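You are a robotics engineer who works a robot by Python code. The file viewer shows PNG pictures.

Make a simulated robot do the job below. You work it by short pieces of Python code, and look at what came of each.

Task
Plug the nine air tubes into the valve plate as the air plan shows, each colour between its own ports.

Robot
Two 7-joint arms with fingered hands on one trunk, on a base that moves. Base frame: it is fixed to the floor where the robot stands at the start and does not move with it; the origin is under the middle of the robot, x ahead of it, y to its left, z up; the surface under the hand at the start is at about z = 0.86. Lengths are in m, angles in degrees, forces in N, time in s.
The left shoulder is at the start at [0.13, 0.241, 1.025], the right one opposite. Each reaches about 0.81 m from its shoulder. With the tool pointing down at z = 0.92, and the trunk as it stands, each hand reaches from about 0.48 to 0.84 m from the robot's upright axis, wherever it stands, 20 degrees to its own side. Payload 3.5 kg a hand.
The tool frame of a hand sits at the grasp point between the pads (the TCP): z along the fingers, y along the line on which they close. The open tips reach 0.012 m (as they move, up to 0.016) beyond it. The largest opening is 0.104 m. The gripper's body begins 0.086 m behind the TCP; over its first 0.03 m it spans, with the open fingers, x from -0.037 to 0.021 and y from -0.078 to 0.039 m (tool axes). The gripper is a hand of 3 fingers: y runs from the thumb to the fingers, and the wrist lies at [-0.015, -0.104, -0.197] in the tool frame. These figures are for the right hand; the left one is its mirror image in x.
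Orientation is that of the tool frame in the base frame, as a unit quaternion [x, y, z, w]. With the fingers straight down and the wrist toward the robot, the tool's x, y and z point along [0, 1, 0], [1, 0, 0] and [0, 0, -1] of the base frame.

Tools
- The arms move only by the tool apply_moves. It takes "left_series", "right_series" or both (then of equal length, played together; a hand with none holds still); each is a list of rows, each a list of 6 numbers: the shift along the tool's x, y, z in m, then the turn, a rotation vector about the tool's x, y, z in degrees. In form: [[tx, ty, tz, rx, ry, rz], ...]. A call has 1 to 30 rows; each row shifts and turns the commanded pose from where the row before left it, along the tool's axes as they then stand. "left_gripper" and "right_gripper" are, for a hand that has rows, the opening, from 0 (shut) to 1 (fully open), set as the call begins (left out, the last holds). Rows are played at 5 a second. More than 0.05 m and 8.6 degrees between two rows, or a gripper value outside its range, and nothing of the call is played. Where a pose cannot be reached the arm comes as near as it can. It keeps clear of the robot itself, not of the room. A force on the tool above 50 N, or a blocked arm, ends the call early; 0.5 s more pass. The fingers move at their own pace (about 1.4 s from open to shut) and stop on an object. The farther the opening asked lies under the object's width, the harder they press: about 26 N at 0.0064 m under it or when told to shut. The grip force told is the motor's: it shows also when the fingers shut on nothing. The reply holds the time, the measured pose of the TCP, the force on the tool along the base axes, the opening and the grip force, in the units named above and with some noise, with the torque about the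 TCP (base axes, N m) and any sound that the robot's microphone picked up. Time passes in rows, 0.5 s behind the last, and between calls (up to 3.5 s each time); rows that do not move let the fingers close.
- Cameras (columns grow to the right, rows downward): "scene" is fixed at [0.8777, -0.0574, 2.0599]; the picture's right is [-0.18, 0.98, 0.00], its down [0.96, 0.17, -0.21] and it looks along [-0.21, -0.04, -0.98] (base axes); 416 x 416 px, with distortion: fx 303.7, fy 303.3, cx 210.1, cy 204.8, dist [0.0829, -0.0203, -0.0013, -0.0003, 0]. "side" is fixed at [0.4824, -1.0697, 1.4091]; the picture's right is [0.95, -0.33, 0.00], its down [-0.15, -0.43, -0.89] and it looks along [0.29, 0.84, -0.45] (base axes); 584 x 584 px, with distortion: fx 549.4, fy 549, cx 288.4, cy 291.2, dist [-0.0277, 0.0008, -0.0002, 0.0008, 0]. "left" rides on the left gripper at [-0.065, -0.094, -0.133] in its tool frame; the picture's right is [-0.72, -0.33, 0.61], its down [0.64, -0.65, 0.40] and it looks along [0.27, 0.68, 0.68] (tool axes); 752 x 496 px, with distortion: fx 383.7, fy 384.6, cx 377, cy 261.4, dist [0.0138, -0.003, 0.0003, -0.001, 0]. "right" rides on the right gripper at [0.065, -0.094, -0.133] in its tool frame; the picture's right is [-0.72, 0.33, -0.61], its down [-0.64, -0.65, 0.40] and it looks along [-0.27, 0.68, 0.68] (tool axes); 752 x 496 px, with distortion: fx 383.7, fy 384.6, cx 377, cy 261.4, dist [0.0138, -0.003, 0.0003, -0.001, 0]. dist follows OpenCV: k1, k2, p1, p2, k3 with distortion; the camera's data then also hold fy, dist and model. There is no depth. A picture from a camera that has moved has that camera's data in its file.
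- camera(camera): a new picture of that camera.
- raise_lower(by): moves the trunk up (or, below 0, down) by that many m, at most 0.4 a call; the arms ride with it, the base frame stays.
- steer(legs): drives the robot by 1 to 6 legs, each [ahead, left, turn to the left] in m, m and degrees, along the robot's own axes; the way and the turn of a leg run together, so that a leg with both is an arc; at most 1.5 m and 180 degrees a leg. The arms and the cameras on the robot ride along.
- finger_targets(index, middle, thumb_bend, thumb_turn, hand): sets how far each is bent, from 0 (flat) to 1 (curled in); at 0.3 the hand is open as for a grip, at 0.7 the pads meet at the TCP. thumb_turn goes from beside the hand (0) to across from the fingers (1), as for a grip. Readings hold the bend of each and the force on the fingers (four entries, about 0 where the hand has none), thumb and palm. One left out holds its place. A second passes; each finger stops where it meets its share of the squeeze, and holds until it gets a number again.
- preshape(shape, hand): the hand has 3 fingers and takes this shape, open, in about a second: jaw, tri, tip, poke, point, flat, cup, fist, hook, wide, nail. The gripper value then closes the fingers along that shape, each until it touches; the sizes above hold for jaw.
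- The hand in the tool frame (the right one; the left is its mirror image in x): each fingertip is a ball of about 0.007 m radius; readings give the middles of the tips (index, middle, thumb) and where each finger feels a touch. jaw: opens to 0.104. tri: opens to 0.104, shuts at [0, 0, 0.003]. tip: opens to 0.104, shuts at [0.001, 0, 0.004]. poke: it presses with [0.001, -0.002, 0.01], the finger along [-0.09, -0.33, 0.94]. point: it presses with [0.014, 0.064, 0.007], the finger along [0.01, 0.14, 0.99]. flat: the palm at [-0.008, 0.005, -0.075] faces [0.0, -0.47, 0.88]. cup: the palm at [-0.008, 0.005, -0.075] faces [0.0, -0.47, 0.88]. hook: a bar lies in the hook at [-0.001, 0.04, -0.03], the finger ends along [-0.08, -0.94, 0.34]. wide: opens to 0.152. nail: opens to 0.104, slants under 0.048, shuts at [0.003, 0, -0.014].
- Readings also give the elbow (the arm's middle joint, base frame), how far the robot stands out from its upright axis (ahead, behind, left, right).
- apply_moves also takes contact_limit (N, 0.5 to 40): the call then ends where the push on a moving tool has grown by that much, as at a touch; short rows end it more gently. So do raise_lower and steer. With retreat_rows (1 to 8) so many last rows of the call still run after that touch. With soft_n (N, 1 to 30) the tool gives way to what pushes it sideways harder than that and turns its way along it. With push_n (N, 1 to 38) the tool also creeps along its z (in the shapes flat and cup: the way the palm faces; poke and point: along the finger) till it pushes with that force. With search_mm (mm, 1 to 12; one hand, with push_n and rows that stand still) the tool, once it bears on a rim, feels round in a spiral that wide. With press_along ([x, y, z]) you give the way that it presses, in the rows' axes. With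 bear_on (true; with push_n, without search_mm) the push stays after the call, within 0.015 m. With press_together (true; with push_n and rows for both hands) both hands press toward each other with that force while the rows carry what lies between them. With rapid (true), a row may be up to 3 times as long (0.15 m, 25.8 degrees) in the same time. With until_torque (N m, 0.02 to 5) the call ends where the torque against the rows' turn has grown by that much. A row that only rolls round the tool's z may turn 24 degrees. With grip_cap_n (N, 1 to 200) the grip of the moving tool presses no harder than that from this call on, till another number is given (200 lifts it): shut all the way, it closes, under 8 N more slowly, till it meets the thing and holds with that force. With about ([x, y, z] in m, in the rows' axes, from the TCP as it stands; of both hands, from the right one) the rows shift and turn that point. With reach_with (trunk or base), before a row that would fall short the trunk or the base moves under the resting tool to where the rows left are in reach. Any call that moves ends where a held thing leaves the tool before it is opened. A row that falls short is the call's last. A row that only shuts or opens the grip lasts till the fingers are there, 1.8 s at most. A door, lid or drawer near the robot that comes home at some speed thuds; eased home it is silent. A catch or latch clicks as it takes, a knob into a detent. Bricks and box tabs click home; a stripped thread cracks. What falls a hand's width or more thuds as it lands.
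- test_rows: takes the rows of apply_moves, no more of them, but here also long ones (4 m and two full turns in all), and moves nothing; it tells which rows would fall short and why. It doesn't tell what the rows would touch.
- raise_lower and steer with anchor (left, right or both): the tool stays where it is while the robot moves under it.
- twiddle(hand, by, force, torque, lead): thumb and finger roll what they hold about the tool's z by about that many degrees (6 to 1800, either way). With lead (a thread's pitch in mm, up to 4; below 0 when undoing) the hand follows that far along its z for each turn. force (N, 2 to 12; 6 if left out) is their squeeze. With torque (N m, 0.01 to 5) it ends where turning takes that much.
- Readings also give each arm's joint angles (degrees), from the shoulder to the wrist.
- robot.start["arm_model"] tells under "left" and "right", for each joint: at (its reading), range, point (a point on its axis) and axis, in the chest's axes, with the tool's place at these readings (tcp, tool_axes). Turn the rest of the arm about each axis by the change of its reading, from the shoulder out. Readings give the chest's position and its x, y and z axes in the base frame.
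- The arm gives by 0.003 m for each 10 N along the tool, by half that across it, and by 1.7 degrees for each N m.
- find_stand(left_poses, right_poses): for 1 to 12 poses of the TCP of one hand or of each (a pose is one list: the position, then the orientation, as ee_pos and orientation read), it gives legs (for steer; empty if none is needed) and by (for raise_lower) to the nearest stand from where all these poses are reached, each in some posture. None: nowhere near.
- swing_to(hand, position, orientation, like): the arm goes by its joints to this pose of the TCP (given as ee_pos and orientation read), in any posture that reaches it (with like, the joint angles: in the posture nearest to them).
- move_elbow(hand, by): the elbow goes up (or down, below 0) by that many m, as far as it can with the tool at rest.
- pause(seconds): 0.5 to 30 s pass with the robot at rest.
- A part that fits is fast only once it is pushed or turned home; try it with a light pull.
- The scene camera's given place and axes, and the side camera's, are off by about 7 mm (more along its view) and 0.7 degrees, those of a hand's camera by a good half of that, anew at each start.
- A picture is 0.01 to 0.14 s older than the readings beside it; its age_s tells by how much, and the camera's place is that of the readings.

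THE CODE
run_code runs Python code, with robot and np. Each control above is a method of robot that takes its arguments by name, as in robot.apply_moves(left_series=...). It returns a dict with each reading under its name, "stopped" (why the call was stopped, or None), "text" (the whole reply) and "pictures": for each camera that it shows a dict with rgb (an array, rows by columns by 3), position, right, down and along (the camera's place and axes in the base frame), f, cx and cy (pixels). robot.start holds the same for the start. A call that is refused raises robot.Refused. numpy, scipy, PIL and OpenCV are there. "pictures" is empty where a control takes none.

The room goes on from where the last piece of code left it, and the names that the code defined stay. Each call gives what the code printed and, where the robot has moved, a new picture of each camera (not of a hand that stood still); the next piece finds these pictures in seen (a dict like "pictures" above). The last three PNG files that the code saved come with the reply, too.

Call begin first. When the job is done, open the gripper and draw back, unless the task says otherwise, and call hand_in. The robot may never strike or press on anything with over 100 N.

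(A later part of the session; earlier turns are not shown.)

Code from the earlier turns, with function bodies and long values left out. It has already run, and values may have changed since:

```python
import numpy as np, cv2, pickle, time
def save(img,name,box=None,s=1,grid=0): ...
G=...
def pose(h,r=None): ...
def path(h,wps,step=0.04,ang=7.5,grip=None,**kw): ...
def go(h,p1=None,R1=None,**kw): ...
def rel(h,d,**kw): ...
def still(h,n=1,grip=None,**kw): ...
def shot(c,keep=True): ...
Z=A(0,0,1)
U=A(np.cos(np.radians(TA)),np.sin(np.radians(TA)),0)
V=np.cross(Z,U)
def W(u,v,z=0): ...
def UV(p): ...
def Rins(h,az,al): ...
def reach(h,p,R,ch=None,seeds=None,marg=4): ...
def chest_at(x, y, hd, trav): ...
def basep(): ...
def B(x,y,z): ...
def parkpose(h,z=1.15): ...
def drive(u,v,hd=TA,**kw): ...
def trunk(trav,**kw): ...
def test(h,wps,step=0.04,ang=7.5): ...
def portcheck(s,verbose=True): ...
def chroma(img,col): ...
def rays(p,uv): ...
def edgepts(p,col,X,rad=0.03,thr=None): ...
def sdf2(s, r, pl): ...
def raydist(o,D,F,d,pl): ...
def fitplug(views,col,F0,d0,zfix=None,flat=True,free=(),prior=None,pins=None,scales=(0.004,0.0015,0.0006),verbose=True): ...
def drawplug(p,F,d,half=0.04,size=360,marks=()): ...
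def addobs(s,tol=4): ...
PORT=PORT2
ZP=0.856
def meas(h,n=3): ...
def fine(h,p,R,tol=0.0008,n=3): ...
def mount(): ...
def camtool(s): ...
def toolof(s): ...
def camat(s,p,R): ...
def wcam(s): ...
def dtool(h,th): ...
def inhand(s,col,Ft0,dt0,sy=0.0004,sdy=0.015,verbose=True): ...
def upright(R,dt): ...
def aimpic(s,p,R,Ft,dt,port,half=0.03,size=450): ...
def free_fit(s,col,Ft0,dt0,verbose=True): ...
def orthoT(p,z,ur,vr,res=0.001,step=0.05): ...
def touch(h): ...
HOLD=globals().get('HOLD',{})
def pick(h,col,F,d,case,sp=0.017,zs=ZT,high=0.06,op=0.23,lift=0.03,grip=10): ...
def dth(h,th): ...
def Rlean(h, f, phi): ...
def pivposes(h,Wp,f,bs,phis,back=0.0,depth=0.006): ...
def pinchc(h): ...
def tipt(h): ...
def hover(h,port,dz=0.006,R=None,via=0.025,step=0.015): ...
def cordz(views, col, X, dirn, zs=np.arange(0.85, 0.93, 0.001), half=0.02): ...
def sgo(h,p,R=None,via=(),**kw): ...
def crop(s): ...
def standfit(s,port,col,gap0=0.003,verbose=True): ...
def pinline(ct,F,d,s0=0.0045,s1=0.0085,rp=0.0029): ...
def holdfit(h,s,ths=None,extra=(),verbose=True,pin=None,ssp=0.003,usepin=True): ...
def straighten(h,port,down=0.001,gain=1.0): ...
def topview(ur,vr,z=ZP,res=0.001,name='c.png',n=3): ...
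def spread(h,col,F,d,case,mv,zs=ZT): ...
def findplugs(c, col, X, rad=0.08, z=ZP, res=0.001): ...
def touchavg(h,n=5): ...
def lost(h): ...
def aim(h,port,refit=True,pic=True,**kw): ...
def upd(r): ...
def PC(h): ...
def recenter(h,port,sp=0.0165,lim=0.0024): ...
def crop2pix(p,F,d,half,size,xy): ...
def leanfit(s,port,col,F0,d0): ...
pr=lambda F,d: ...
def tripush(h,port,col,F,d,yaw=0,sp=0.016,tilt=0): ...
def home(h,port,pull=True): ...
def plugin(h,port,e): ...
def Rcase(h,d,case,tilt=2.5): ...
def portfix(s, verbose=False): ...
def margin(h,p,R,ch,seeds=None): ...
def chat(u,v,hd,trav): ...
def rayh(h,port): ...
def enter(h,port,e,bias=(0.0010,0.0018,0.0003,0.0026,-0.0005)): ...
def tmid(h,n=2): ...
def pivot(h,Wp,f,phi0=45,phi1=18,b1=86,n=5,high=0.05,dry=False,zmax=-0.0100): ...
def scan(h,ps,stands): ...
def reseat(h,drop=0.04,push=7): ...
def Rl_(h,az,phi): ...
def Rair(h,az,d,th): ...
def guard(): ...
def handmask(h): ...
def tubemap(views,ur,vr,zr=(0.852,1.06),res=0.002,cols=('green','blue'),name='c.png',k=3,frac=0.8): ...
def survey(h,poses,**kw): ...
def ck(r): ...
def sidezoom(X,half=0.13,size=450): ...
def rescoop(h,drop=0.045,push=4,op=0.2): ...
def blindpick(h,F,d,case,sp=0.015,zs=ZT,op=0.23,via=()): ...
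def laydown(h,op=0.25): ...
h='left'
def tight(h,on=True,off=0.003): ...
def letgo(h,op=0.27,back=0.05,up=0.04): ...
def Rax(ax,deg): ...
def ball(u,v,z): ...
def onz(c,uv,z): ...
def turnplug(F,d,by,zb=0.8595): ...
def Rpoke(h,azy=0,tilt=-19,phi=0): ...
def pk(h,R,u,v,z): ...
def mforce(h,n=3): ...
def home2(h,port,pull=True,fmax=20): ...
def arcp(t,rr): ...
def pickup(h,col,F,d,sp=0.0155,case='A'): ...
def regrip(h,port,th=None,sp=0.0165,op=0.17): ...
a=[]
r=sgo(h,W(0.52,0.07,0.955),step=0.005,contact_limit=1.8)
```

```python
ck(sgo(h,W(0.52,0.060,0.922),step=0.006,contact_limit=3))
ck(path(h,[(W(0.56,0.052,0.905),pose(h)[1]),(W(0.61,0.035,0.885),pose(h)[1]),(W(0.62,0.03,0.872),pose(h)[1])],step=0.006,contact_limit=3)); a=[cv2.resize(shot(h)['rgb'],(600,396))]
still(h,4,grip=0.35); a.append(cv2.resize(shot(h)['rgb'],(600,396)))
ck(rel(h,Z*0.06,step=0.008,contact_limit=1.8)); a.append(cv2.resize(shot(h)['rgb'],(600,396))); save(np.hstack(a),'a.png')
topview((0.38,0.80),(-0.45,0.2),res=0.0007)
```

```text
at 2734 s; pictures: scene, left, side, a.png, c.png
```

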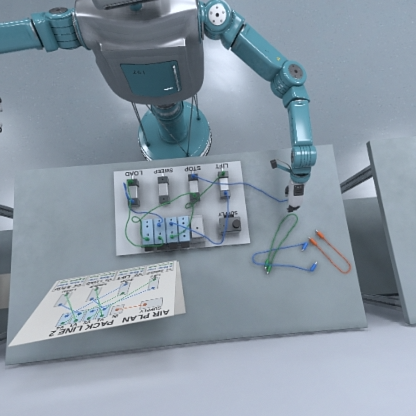

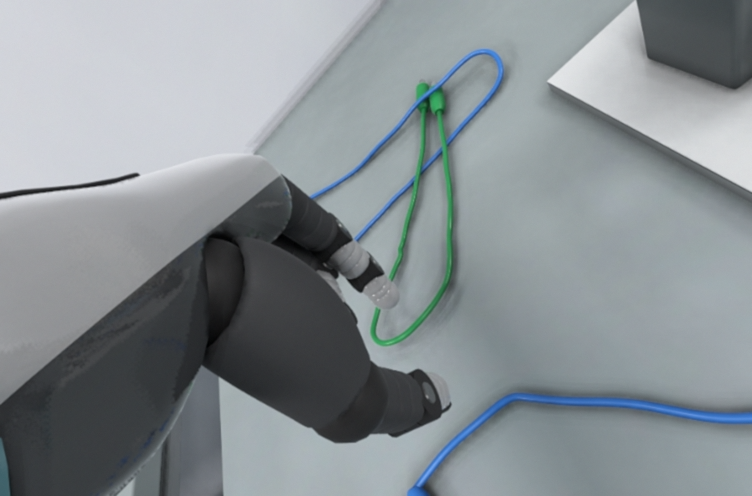

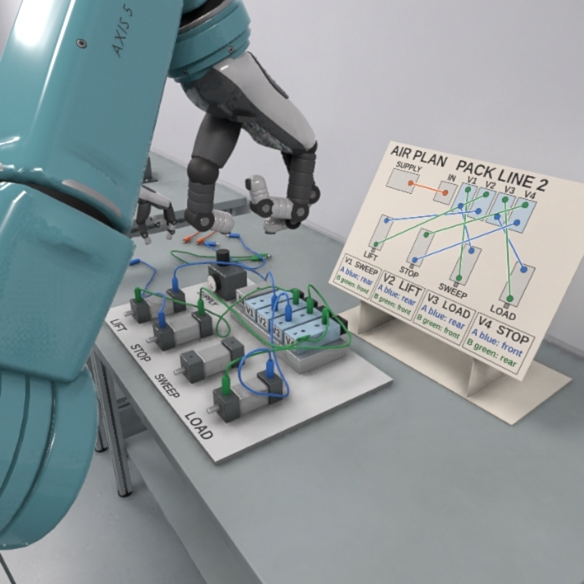

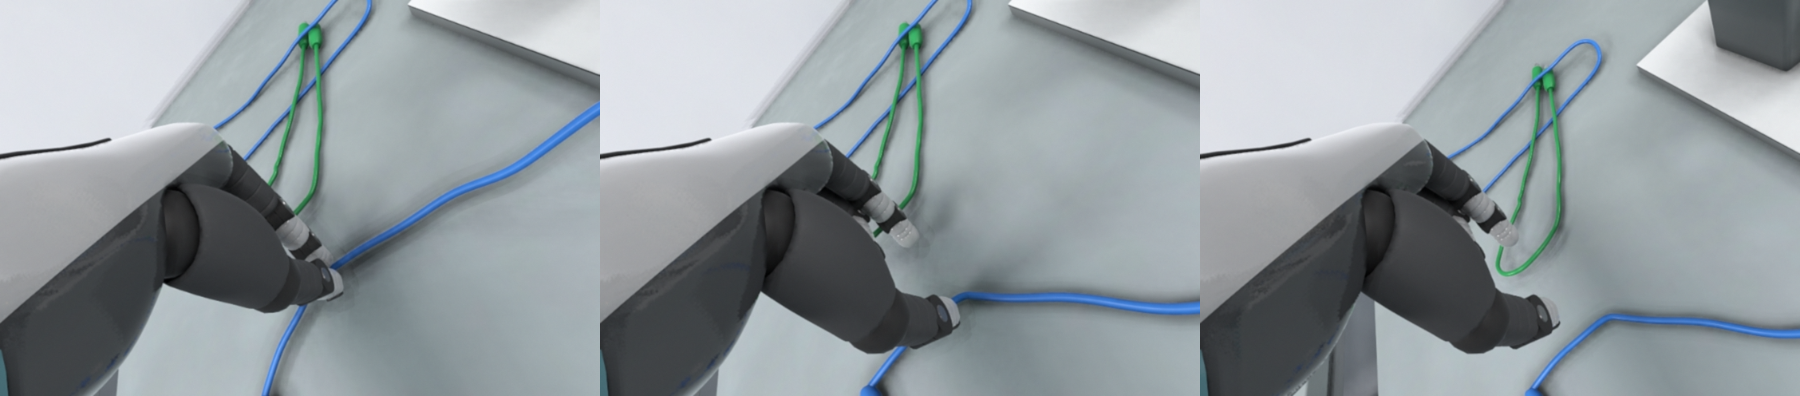

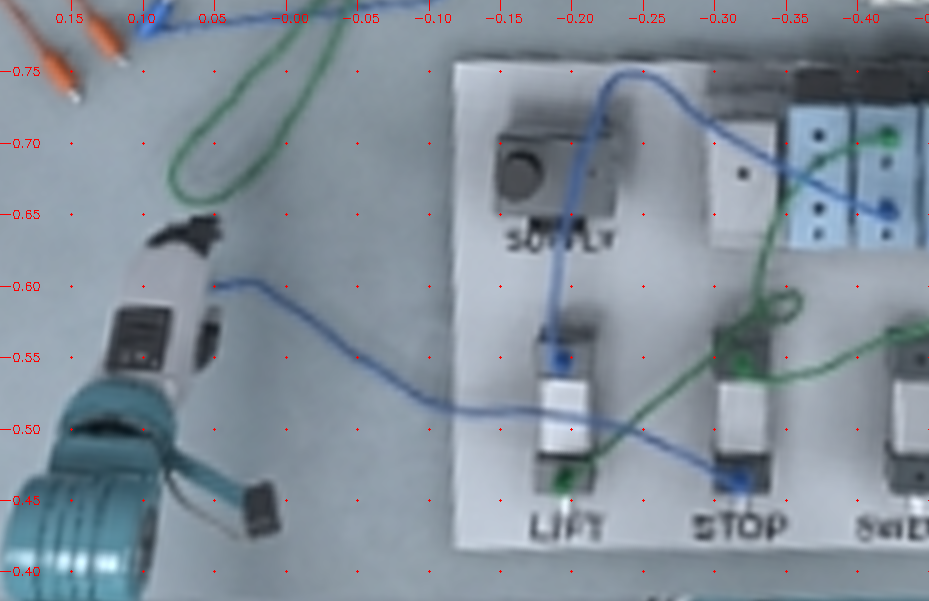

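```python
upd(robot.preshape(shape='nail',hand=h)); sgo(h,W(0.55,0.13,0.95),Rl_(h,-110,0),grip=0.23); still(h,1); s=shot(h); L=findplugs(wcam(s),'blue',W(0.57,0.09,ZP),0.06)
F,d=L[0]; Rp=Rcase(h,d,'A'); pp_=F-d*0.0155; pp_[2]=0.845
print(test(h,[(pp_+Z*0.09,Rp),(pp_-Z*0.005,Rp)])[:600])
```

```text
plug blue [0.5601 0.0904] az rel -174 score 105
left hand would fall short: row 4, 5, 6, 7, 8, 9, 10, 11, 12 (row 4: the arm is stretched; short by 0.005 m and 7.0 degrees; no clear posture reaches the last pose from here; it does with the base 0.071 m ahead and 0.071 to the left and the trunk moved by -0.15; with reach_with the robot looks for a place from which the rows are in reach)
left fingertips at the last pose, as now bent (base frame): [[0.535, 0.227, 0.855], [0.537, 0.253, 0.888], [0.521, 0.263, 0.856]]
at 2737 s; pictures: scene, left, side
```

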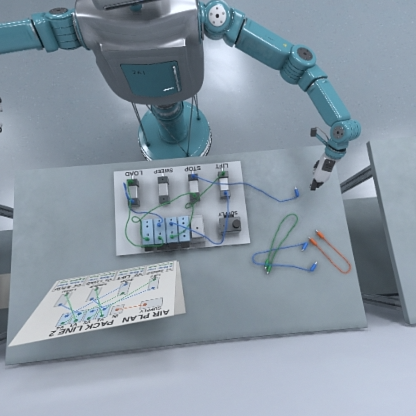

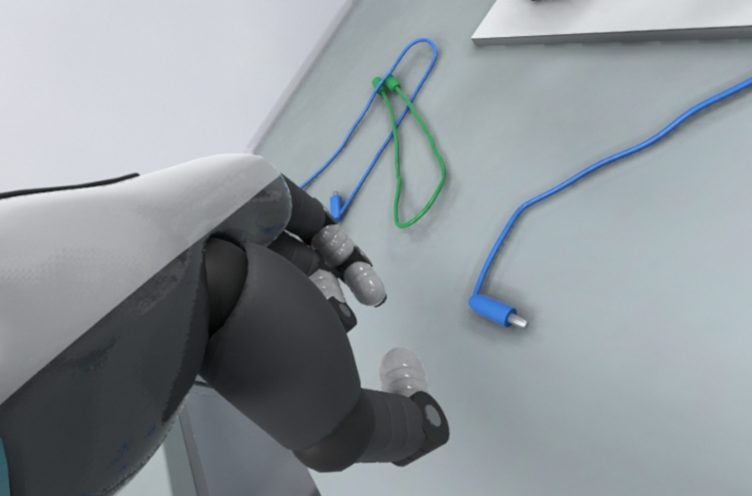

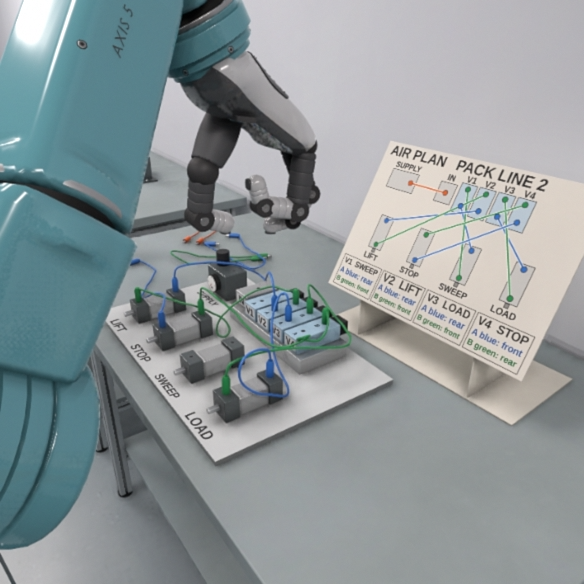

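```python
sgo(h,W(0.50,-0.10,1.03),Rl_(h,-120,0)); drive(0.02,-0.24); pickup(h,'blue',F,d,sp=0.0165)
```

```text
base [ 0.0196 -0.2427] 15.0
  (touch)
  touch z 0.8432 expected 0.842
  w 0.0241 ff [0.0, 0.0, 0.0, 0.0, 1.3] F [-0.2, -0.4, 1.4] tips [[-2.0, 19.3, -14.1], [-1.9, -19.6, -14.9]] touch [None, None, [-0.5, -21.2, -7.5]]
  w 0.0077 ff [6.0, 0.0, 0.0, 0.0, 7.1] F [0.2, 0.5, 2.6] tips [[-4.5, 9.6, -13.5], [-2.9, -12.8, -16.2]] touch [[-3.7, 4.5, -13.4], None, [-3.1, -7.8, -14.5]]
  in tool F [-19.   -1.9 -13.1] d [-0.999 -0.041  0.001] pinch at 16.0 mm
  w 0.0066 ff [9.0, 0.0, 0.0, 0.0, 8.9] F [-1.1, 0.0, -0.5] tips [[-2.9, 9.5, -13.4], [-1.6, -13.2, -14.5]] touch [[-3.3, 5.5, -13.4], None, [-3.2, -7.7, -13.2]]
  mid [ -3.075   -1.4875 -13.    ]
  (touch)
  (touch)
  w 0.0216 ff [0.0, 0.0, 0.0, 0.0, 1.7] F [-0.2, -0.6, 1.7] tips [[-2.3, 17.9, -14.1], [-1.3, -18.1, -14.9]] touch [None, None, [-1.1, -19.4, -7.5]]
  w 0.0089 ff [6.9, 0.1, 0.1, 0.0, 7.4] F [-1.6, 0.8, 4.8] tips [[-3.3, 9.4, -13.6], [-3.1, -13.3, -15.9]] touch [[-4.5, 6.8, -12.1], None, [-3.3, -9.2, -13.3]]
  mid [ -2.9125  -0.925  -14.375 ]
  hold d [-0.99  0.01  0.15] th 8.5 sp 17.3 off [-0.1 -0.  -0.6] tip [-32.   -2.  -10.8] score 89
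at 2765 s; pictures: scene, right, left, side, a.png
```

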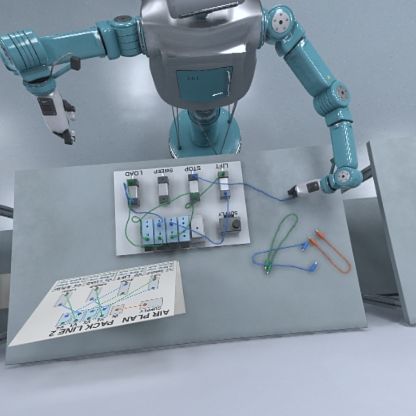

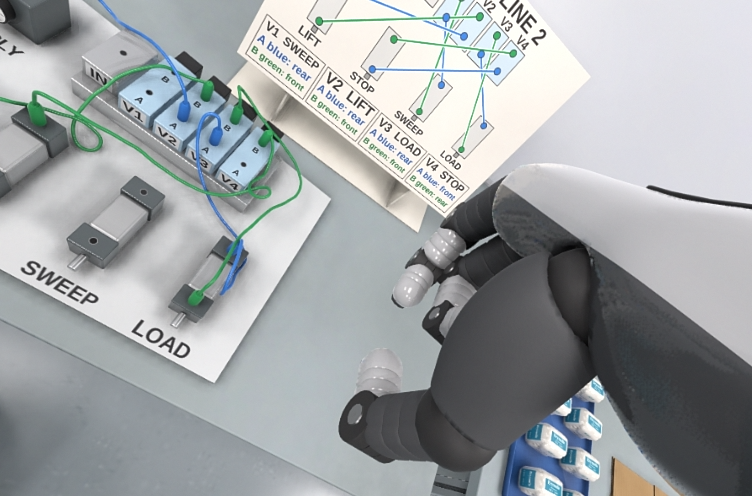

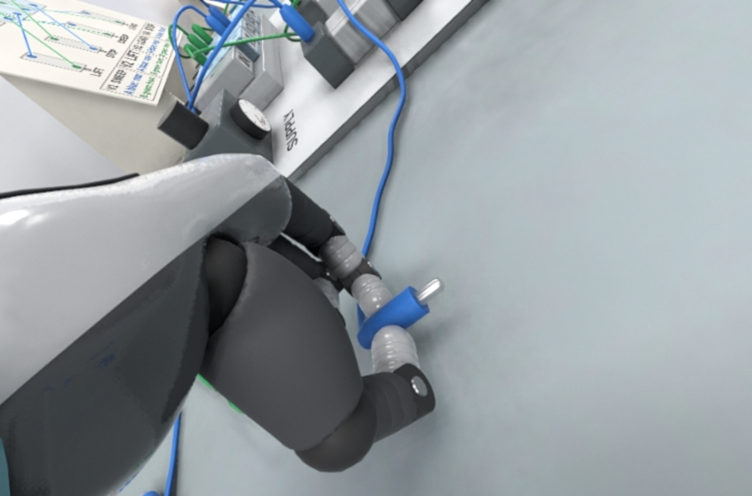

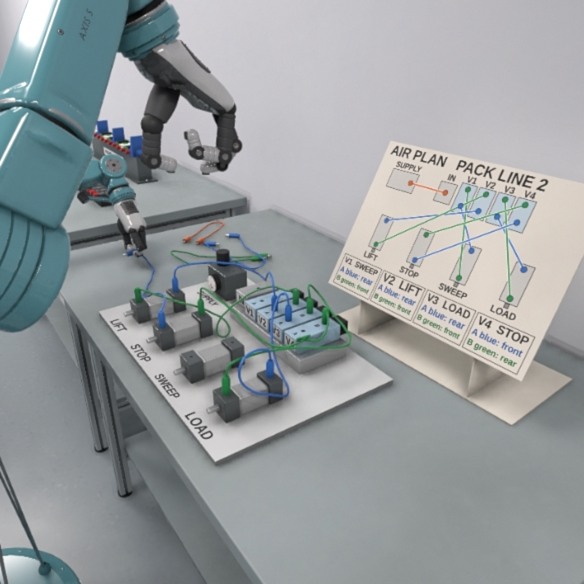

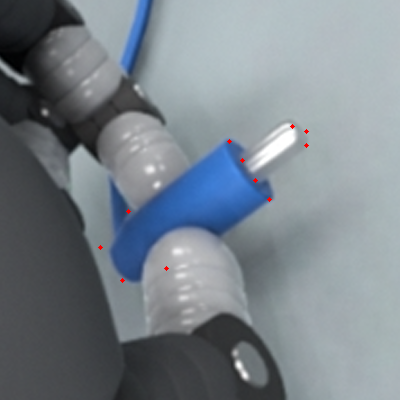

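```python
HOLD[h]['th']=4.0; HOLD[h]['sp']=0.0168
p,R=pose(h); ck(sgo(h,W(0.54,0.04,1.0),R,step=0.02,contact_limit=3)); ck(sgo(h,W(0.50,-0.02,1.08),Rl_(h,-170,0),step=0.02))
drive(-0.02,-0.55); print(UV(pose(h)[0])); topview((0.30,0.80),(-0.65,0.0),z=0.97,res=0.0008,name='b.png')
ck(sgo(h,W(0.46,-0.40,1.06),Rl_(h,-130,10),step=0.012,ang=5))
ck(sgo(h,W(0.48,-0.385,1.0),Rl_(h,-90,38),step=0.012,ang=5)); still(h,1); print(tmid(h,2)*1000)
pivot(h,PORT['SWEEPf']+V*0.020,-V,dry=True); topview((0.30,0.80),(-0.65,0.0),z=0.95,res=0.0008)
```

```text
base [-0.0175 -0.547 ] 15.3
[ 0.4595 -0.3247  1.0813]
[ -3.     -0.925 -14.725]
at 2781 s; pictures: scene, right, left, side, b.png, c.png
```

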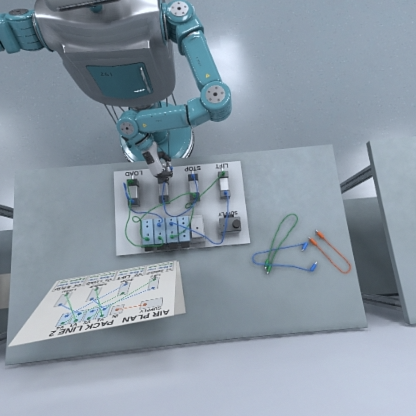

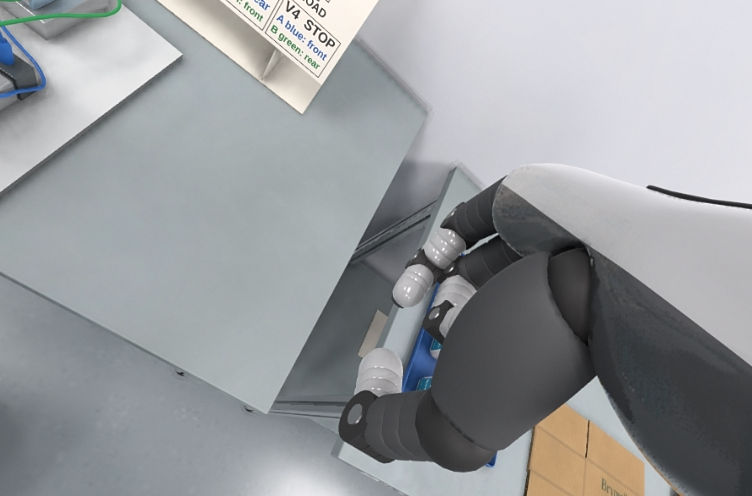

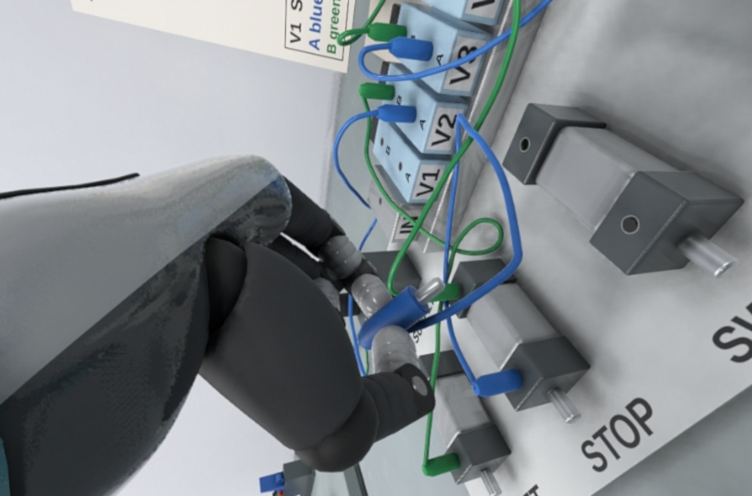

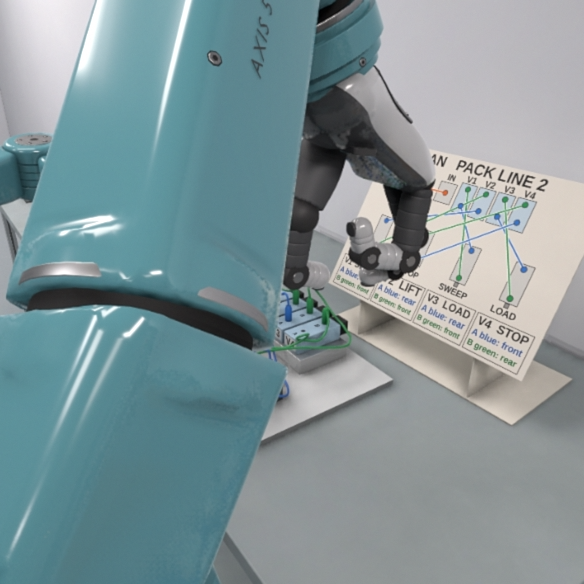

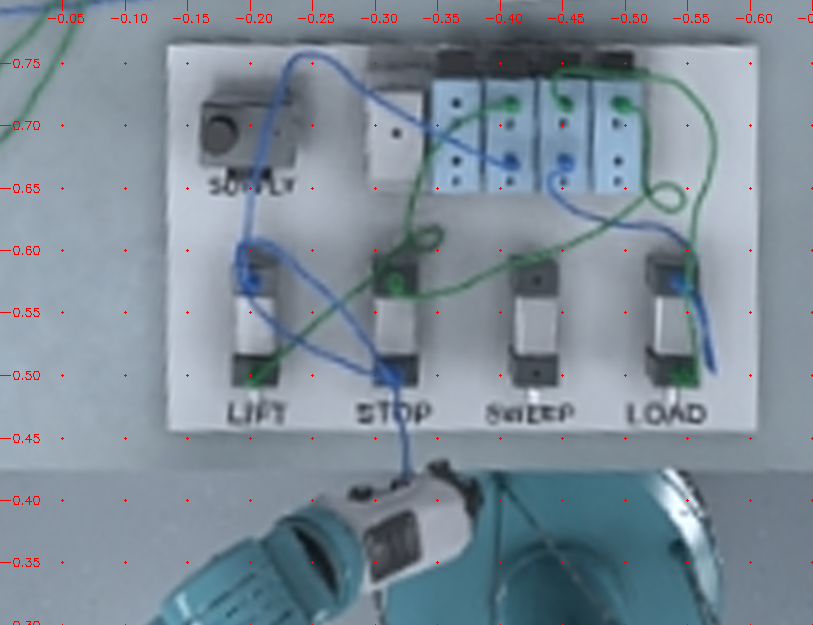

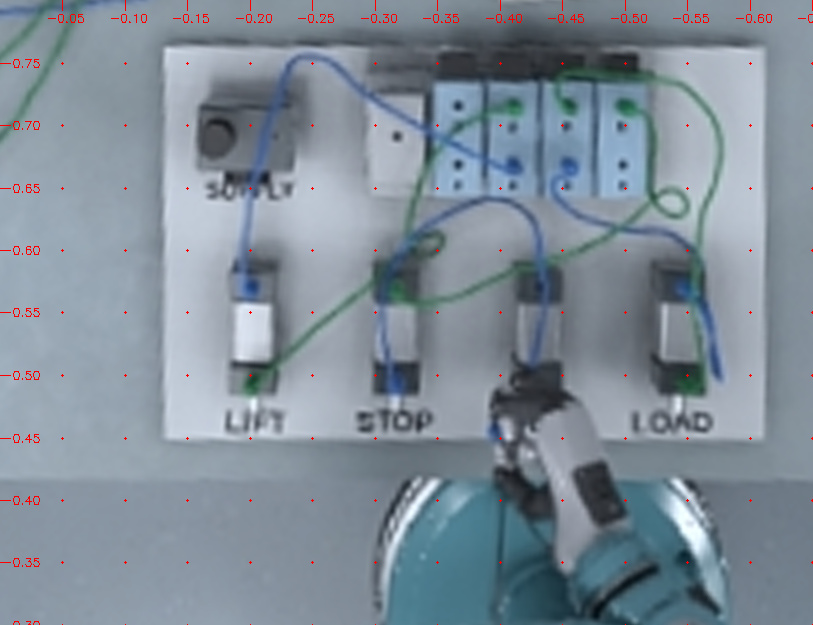

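```python
ck(sgo(h,W(0.47,-0.35,1.17),Rl_(h,-130,10),step=0.015,ang=5)); ck(sgo(h,W(0.48,-0.15,1.15),Rl_(h,-160,0),step=0.015,ang=5)); ck(sgo(h,W(0.46,-0.14,1.0),Rl_(h,-160,0),step=0.012,ang=5))
topview((0.30,0.80),(-0.65,0.0),z=0.95,res=0.0008,name='b.png')
ck(sgo(h,W(0.455,-0.27,0.975),Rl_(h,-140,5),step=0.01,ang=4,contact_limit=2.5)); ck(sgo(h,W(0.465,-0.385,0.975),Rl_(h,-100,25),step=0.01,ang=4,contact_limit=2.5)); still(h,1); print(tmid(h,2)*1000)
topview((0.30,0.80),(-0.65,0.0),z=0.95,res=0.0008)
```

```text
[ -2.7    -1.175 -14.375]
at 2803 s; pictures: scene, left, side, b.png, c.png
```

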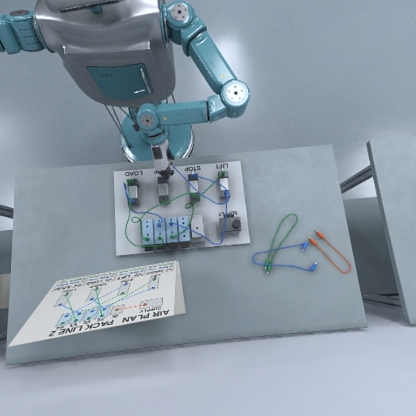

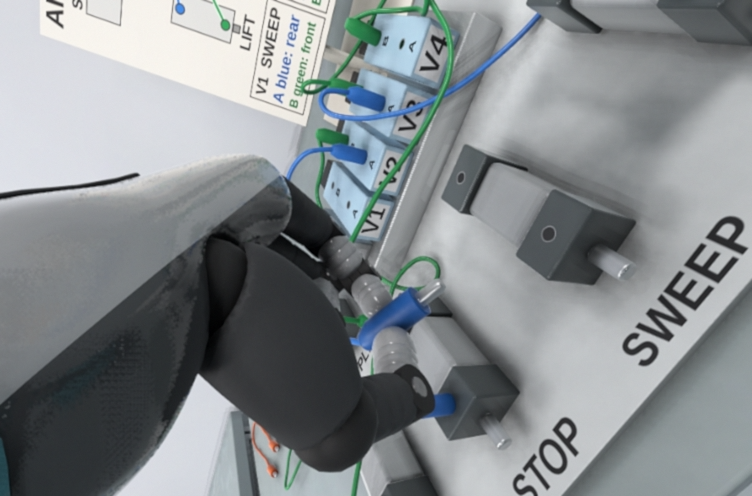

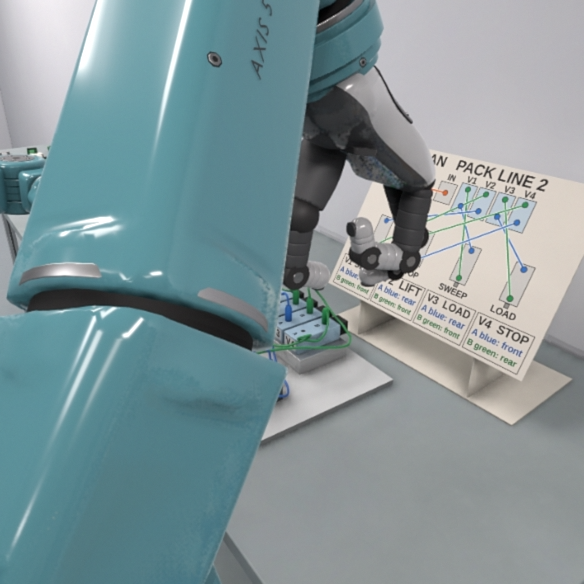

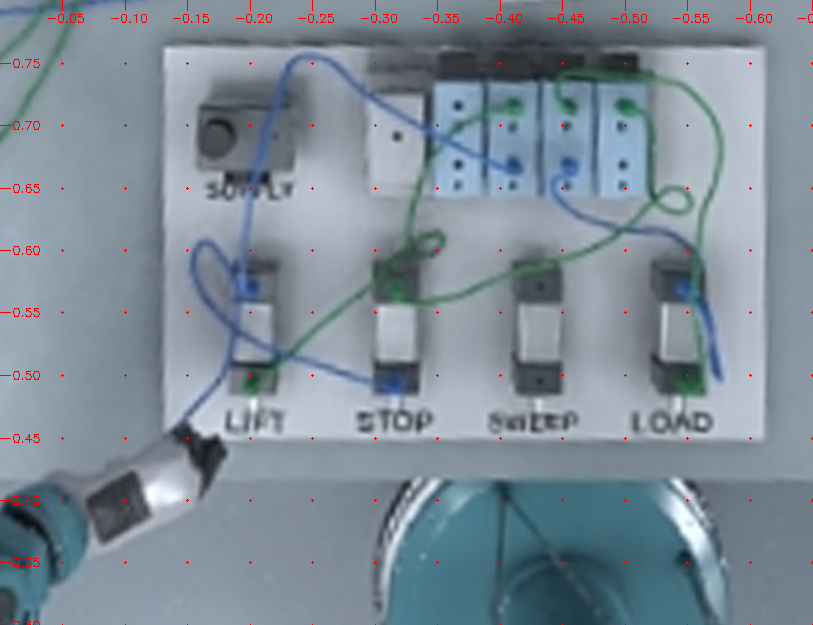

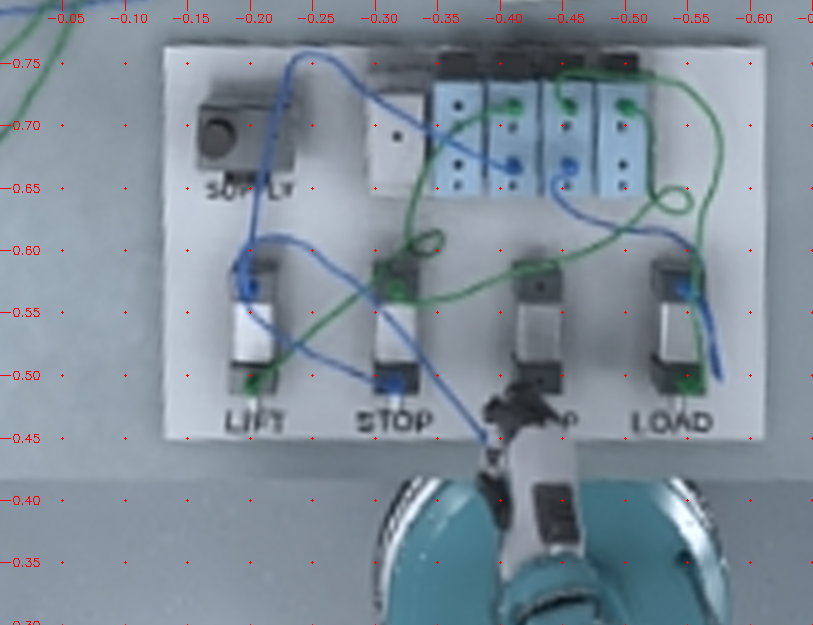

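```python
pivot(h,PORT['SWEEPf']+V*0.020,-V); topview((0.30,0.80),(-0.65,0.0),z=0.95,res=0.0008)
```

```text
pivot 4:x3.0,z-15.2,g8 17:x3.4,z-13.6,g8 30:x4.4,z-12.7,g8 42:x3.5,z-11.8,g8 55:x2.7,z-11.8,g8 68:x2.6,z-11.1,g9 free z-11.5
  hold d [-0.61 -0.02  0.79] th 52.4 sp 17.2 off [ 2.2 -0.5  1.7] tip [-18.6  -3.2  10.3] score 149 pin 10.3/-0.10*
at 2819 s; pictures: scene, left, side, b.png, c.png
```

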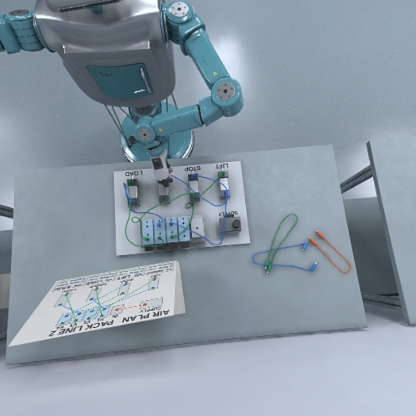

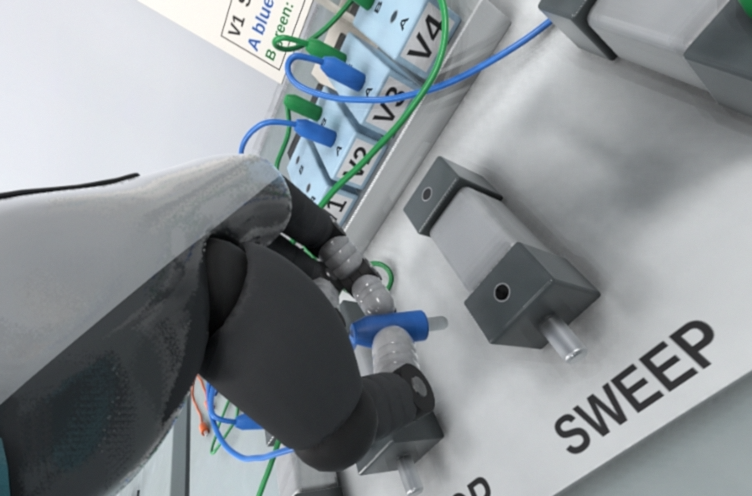

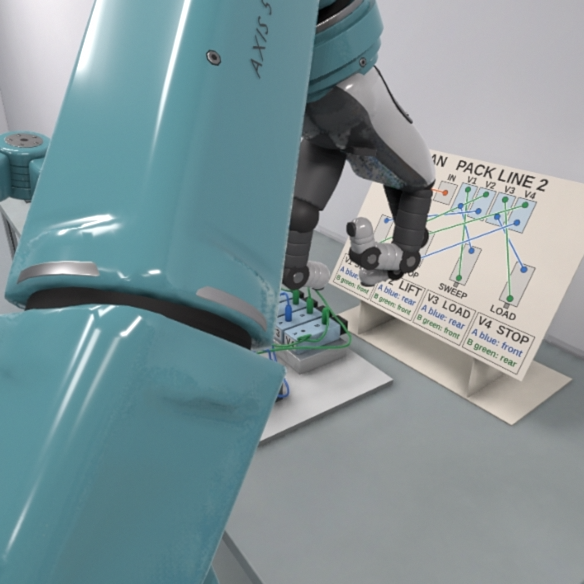

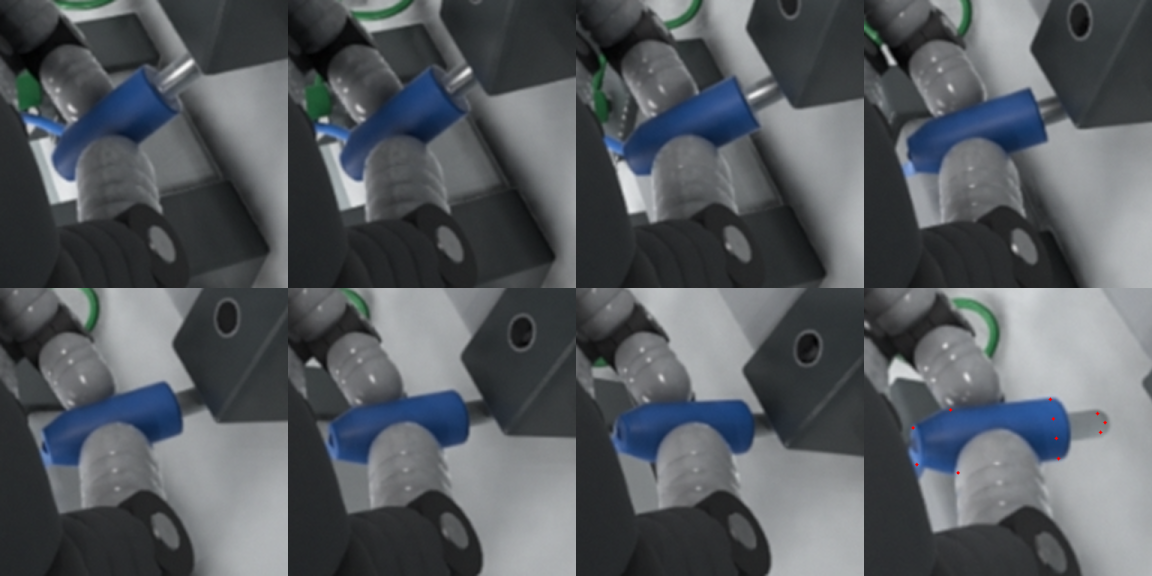

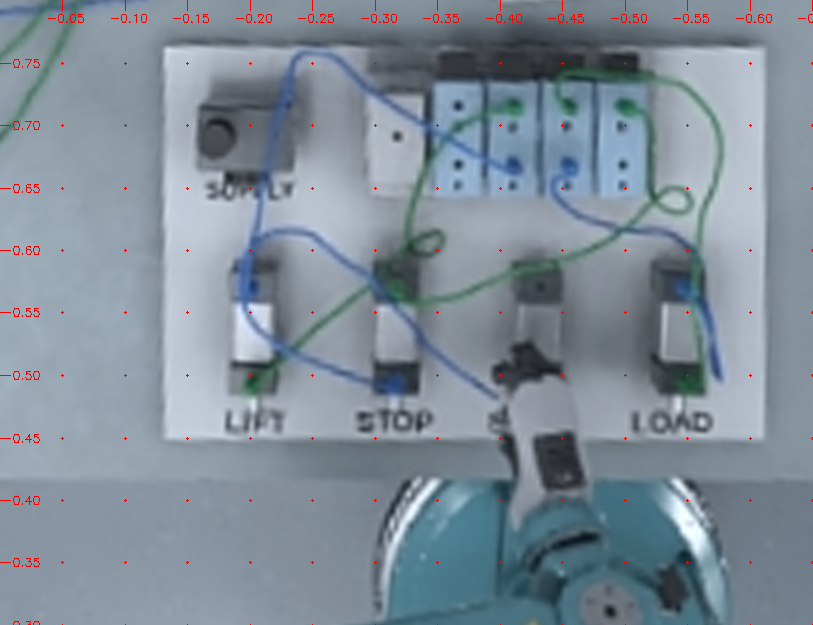

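```python
r=ck(rel(h,Z*0.12+V*0.02+U*0.02,step=0.012,contact_limit=1.8)); print(UV(pose(h)[0]),tmid(h,2)*1000,r[h+'_force'])
r=ck(rel(h,Z*0.08+U*0.05-V*0.02,step=0.012,contact_limit=1.8)); print(UV(pose(h)[0]),tmid(h,2)*1000,r[h+'_force'])
topview((0.30,0.80),(-0.65,0.0),z=0.97,res=0.0008)
```

```text
[ 0.5022 -0.3828  1.0529] [ -1.5    -0.85  -11.575] [0.2, -0.2, -1.1]
[ 0.5515 -0.4026  1.133 ] [ -1.725  -0.9   -11.775] [0.6, 0.0, -0.4]
at 2830 s; pictures: scene, left, side, c.png
```

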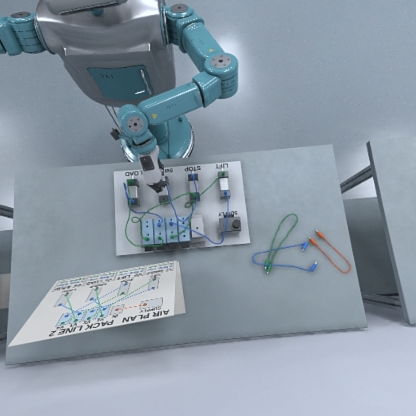

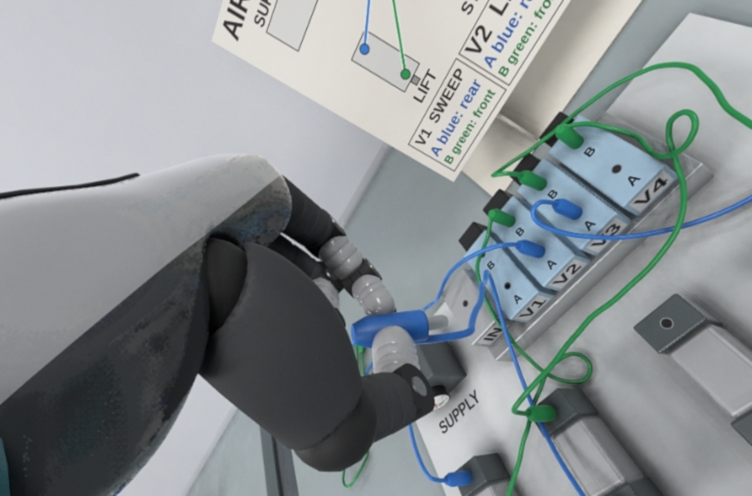

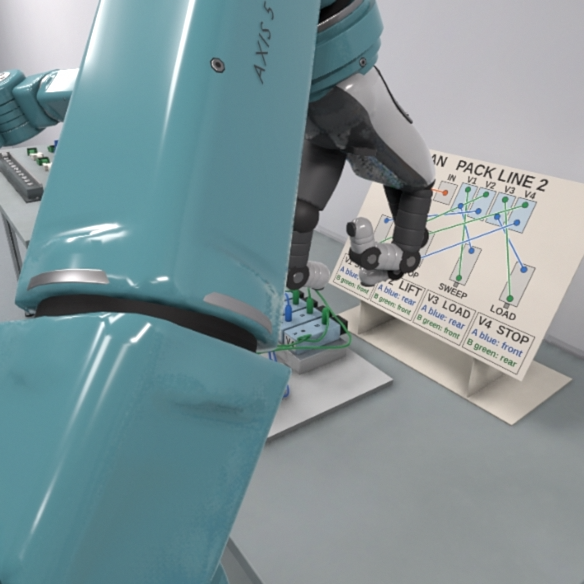

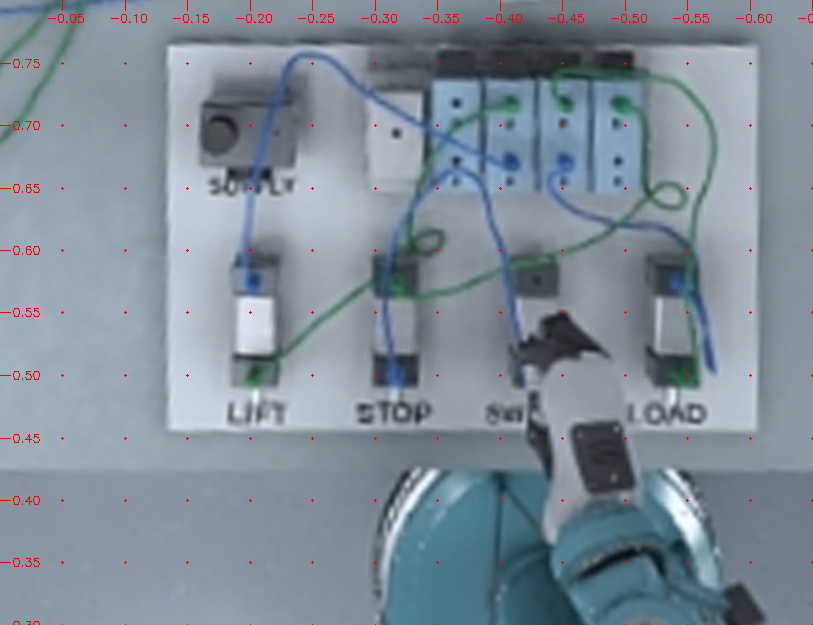

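```python
H=HOLD[h]; H0=dict(H)
drive(0.04,-0.66); trunk(0.24); print(UV(pose(h)[0]),tmid(h,2)*1000)
Rh=upright(Rl_(h,-122,35),H['d'])
hover(h,'V4A',dz=0.012,via=0.06,R=Rh); tight(h,True,0.003); print(tmid(h,2)*1000); e=aim(h,'V4A'); topview((0.40,0.80),(-0.65,-0.15),z=0.95,res=0.0007)
```

```text
base [ 0.0378 -0.6633] 14.9
[ 0.6091 -0.5175  1.098 ] [ -1.325  -1.15  -11.65 ]
[ -3.05  -1.6  -10.4 ]
  tip-port [ 0.2 -2.2 12.2] lean [-0.5 -2.1] th 51 sp 18.7 off 3.0 ports 0 False Fz -0.8
at 2837 s; pictures: scene, right, left, side, a.png, c.png
```

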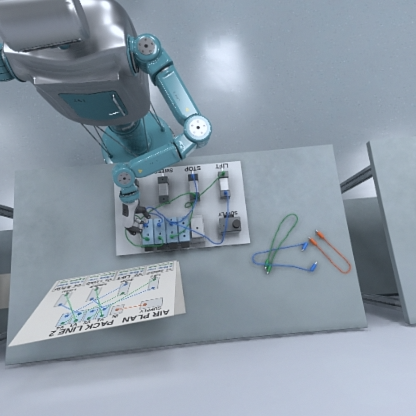

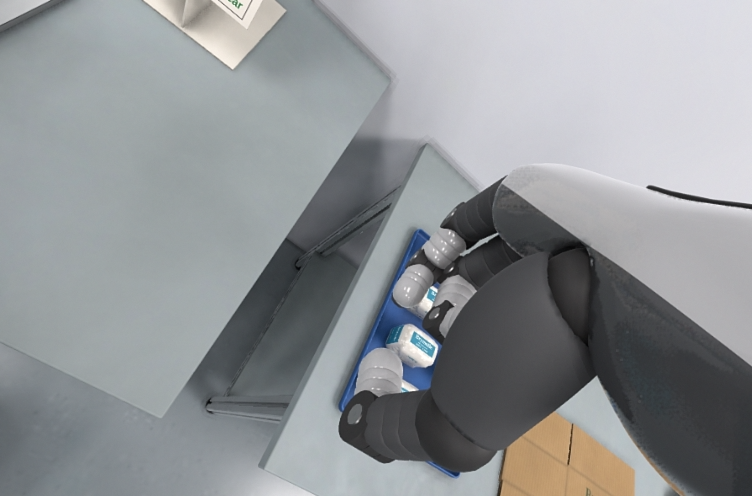

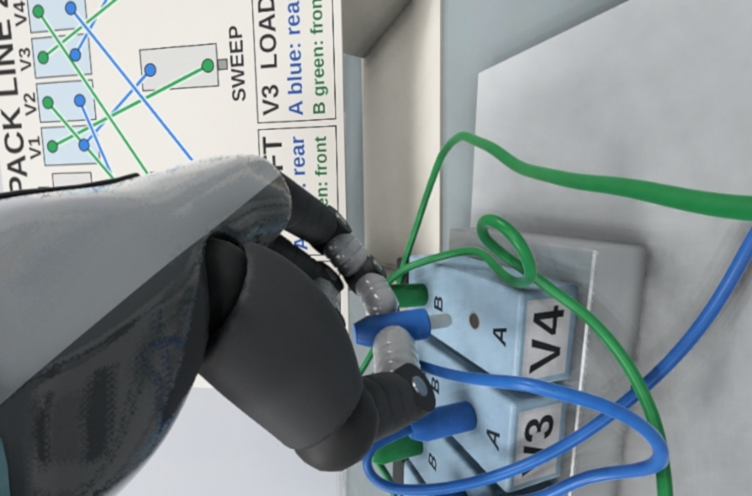

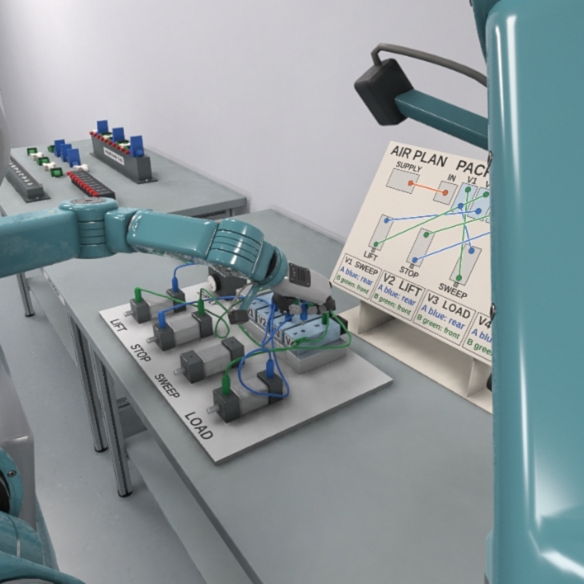

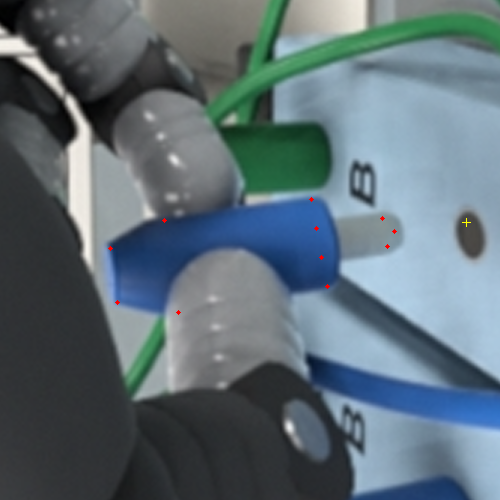

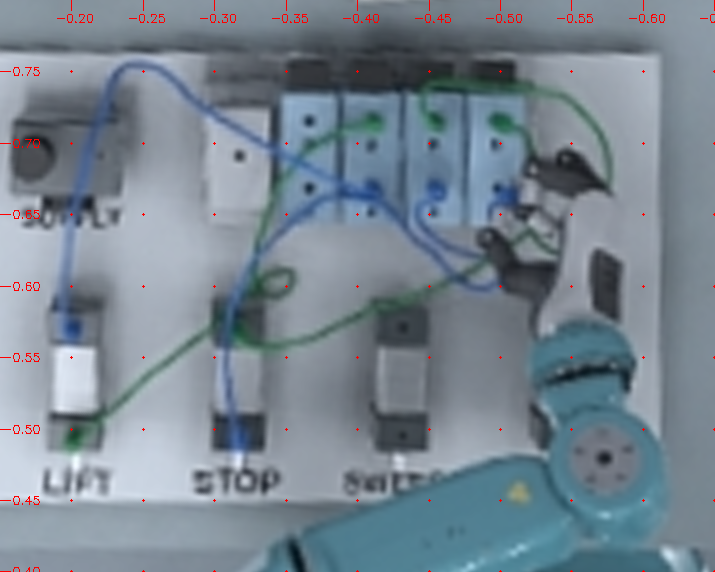

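```python
G['used'].discard('V4A'); e=aim(h,'V4A'); e=enter(h,'V4A',e)
```

```text
tip-port [ 0.1 -1.9 12.9] lean [-0.9 -2.2] th 50 sp 18.5 off 3.0 ports 1 True Fz -0.8
  tip-port [-0.8 -0.5  8.5] lean [-1.4 -2.5] th 50 sp 18.4 off 2.9 ports 1 True Fz -1.4
  tip-port [0.5 0.3 3.2] lean [-1.7 -2.6] th 50 sp 18.5 off 3.0 ports 1 True Fz 0.8
  tip-port [ 2.   0.9 -3.2] lean [ 0.8 -0.9] th 52 sp 18.1 off 2.9 ports 0 False Fz 1.6
  tip-port [ 0.9  0.8 -5.3] lean [-0.4 -0.6] th 52 sp 18.0 off 2.9 ports 0 False Fz 3.2
  w 0.0059 ff [11.0, 0.0, 0.0, 0.1, 8.7] F [2.4, -0.4, 3.2] tips [[-5.0, 8.8, -13.0], [-3.3, -13.0, -15.4]] touch [[-3.9, 4.6, -8.8], None, [-3.1, -7.3, -12.3]]
at 2845 s; pictures: scene, left, side, a.png
```

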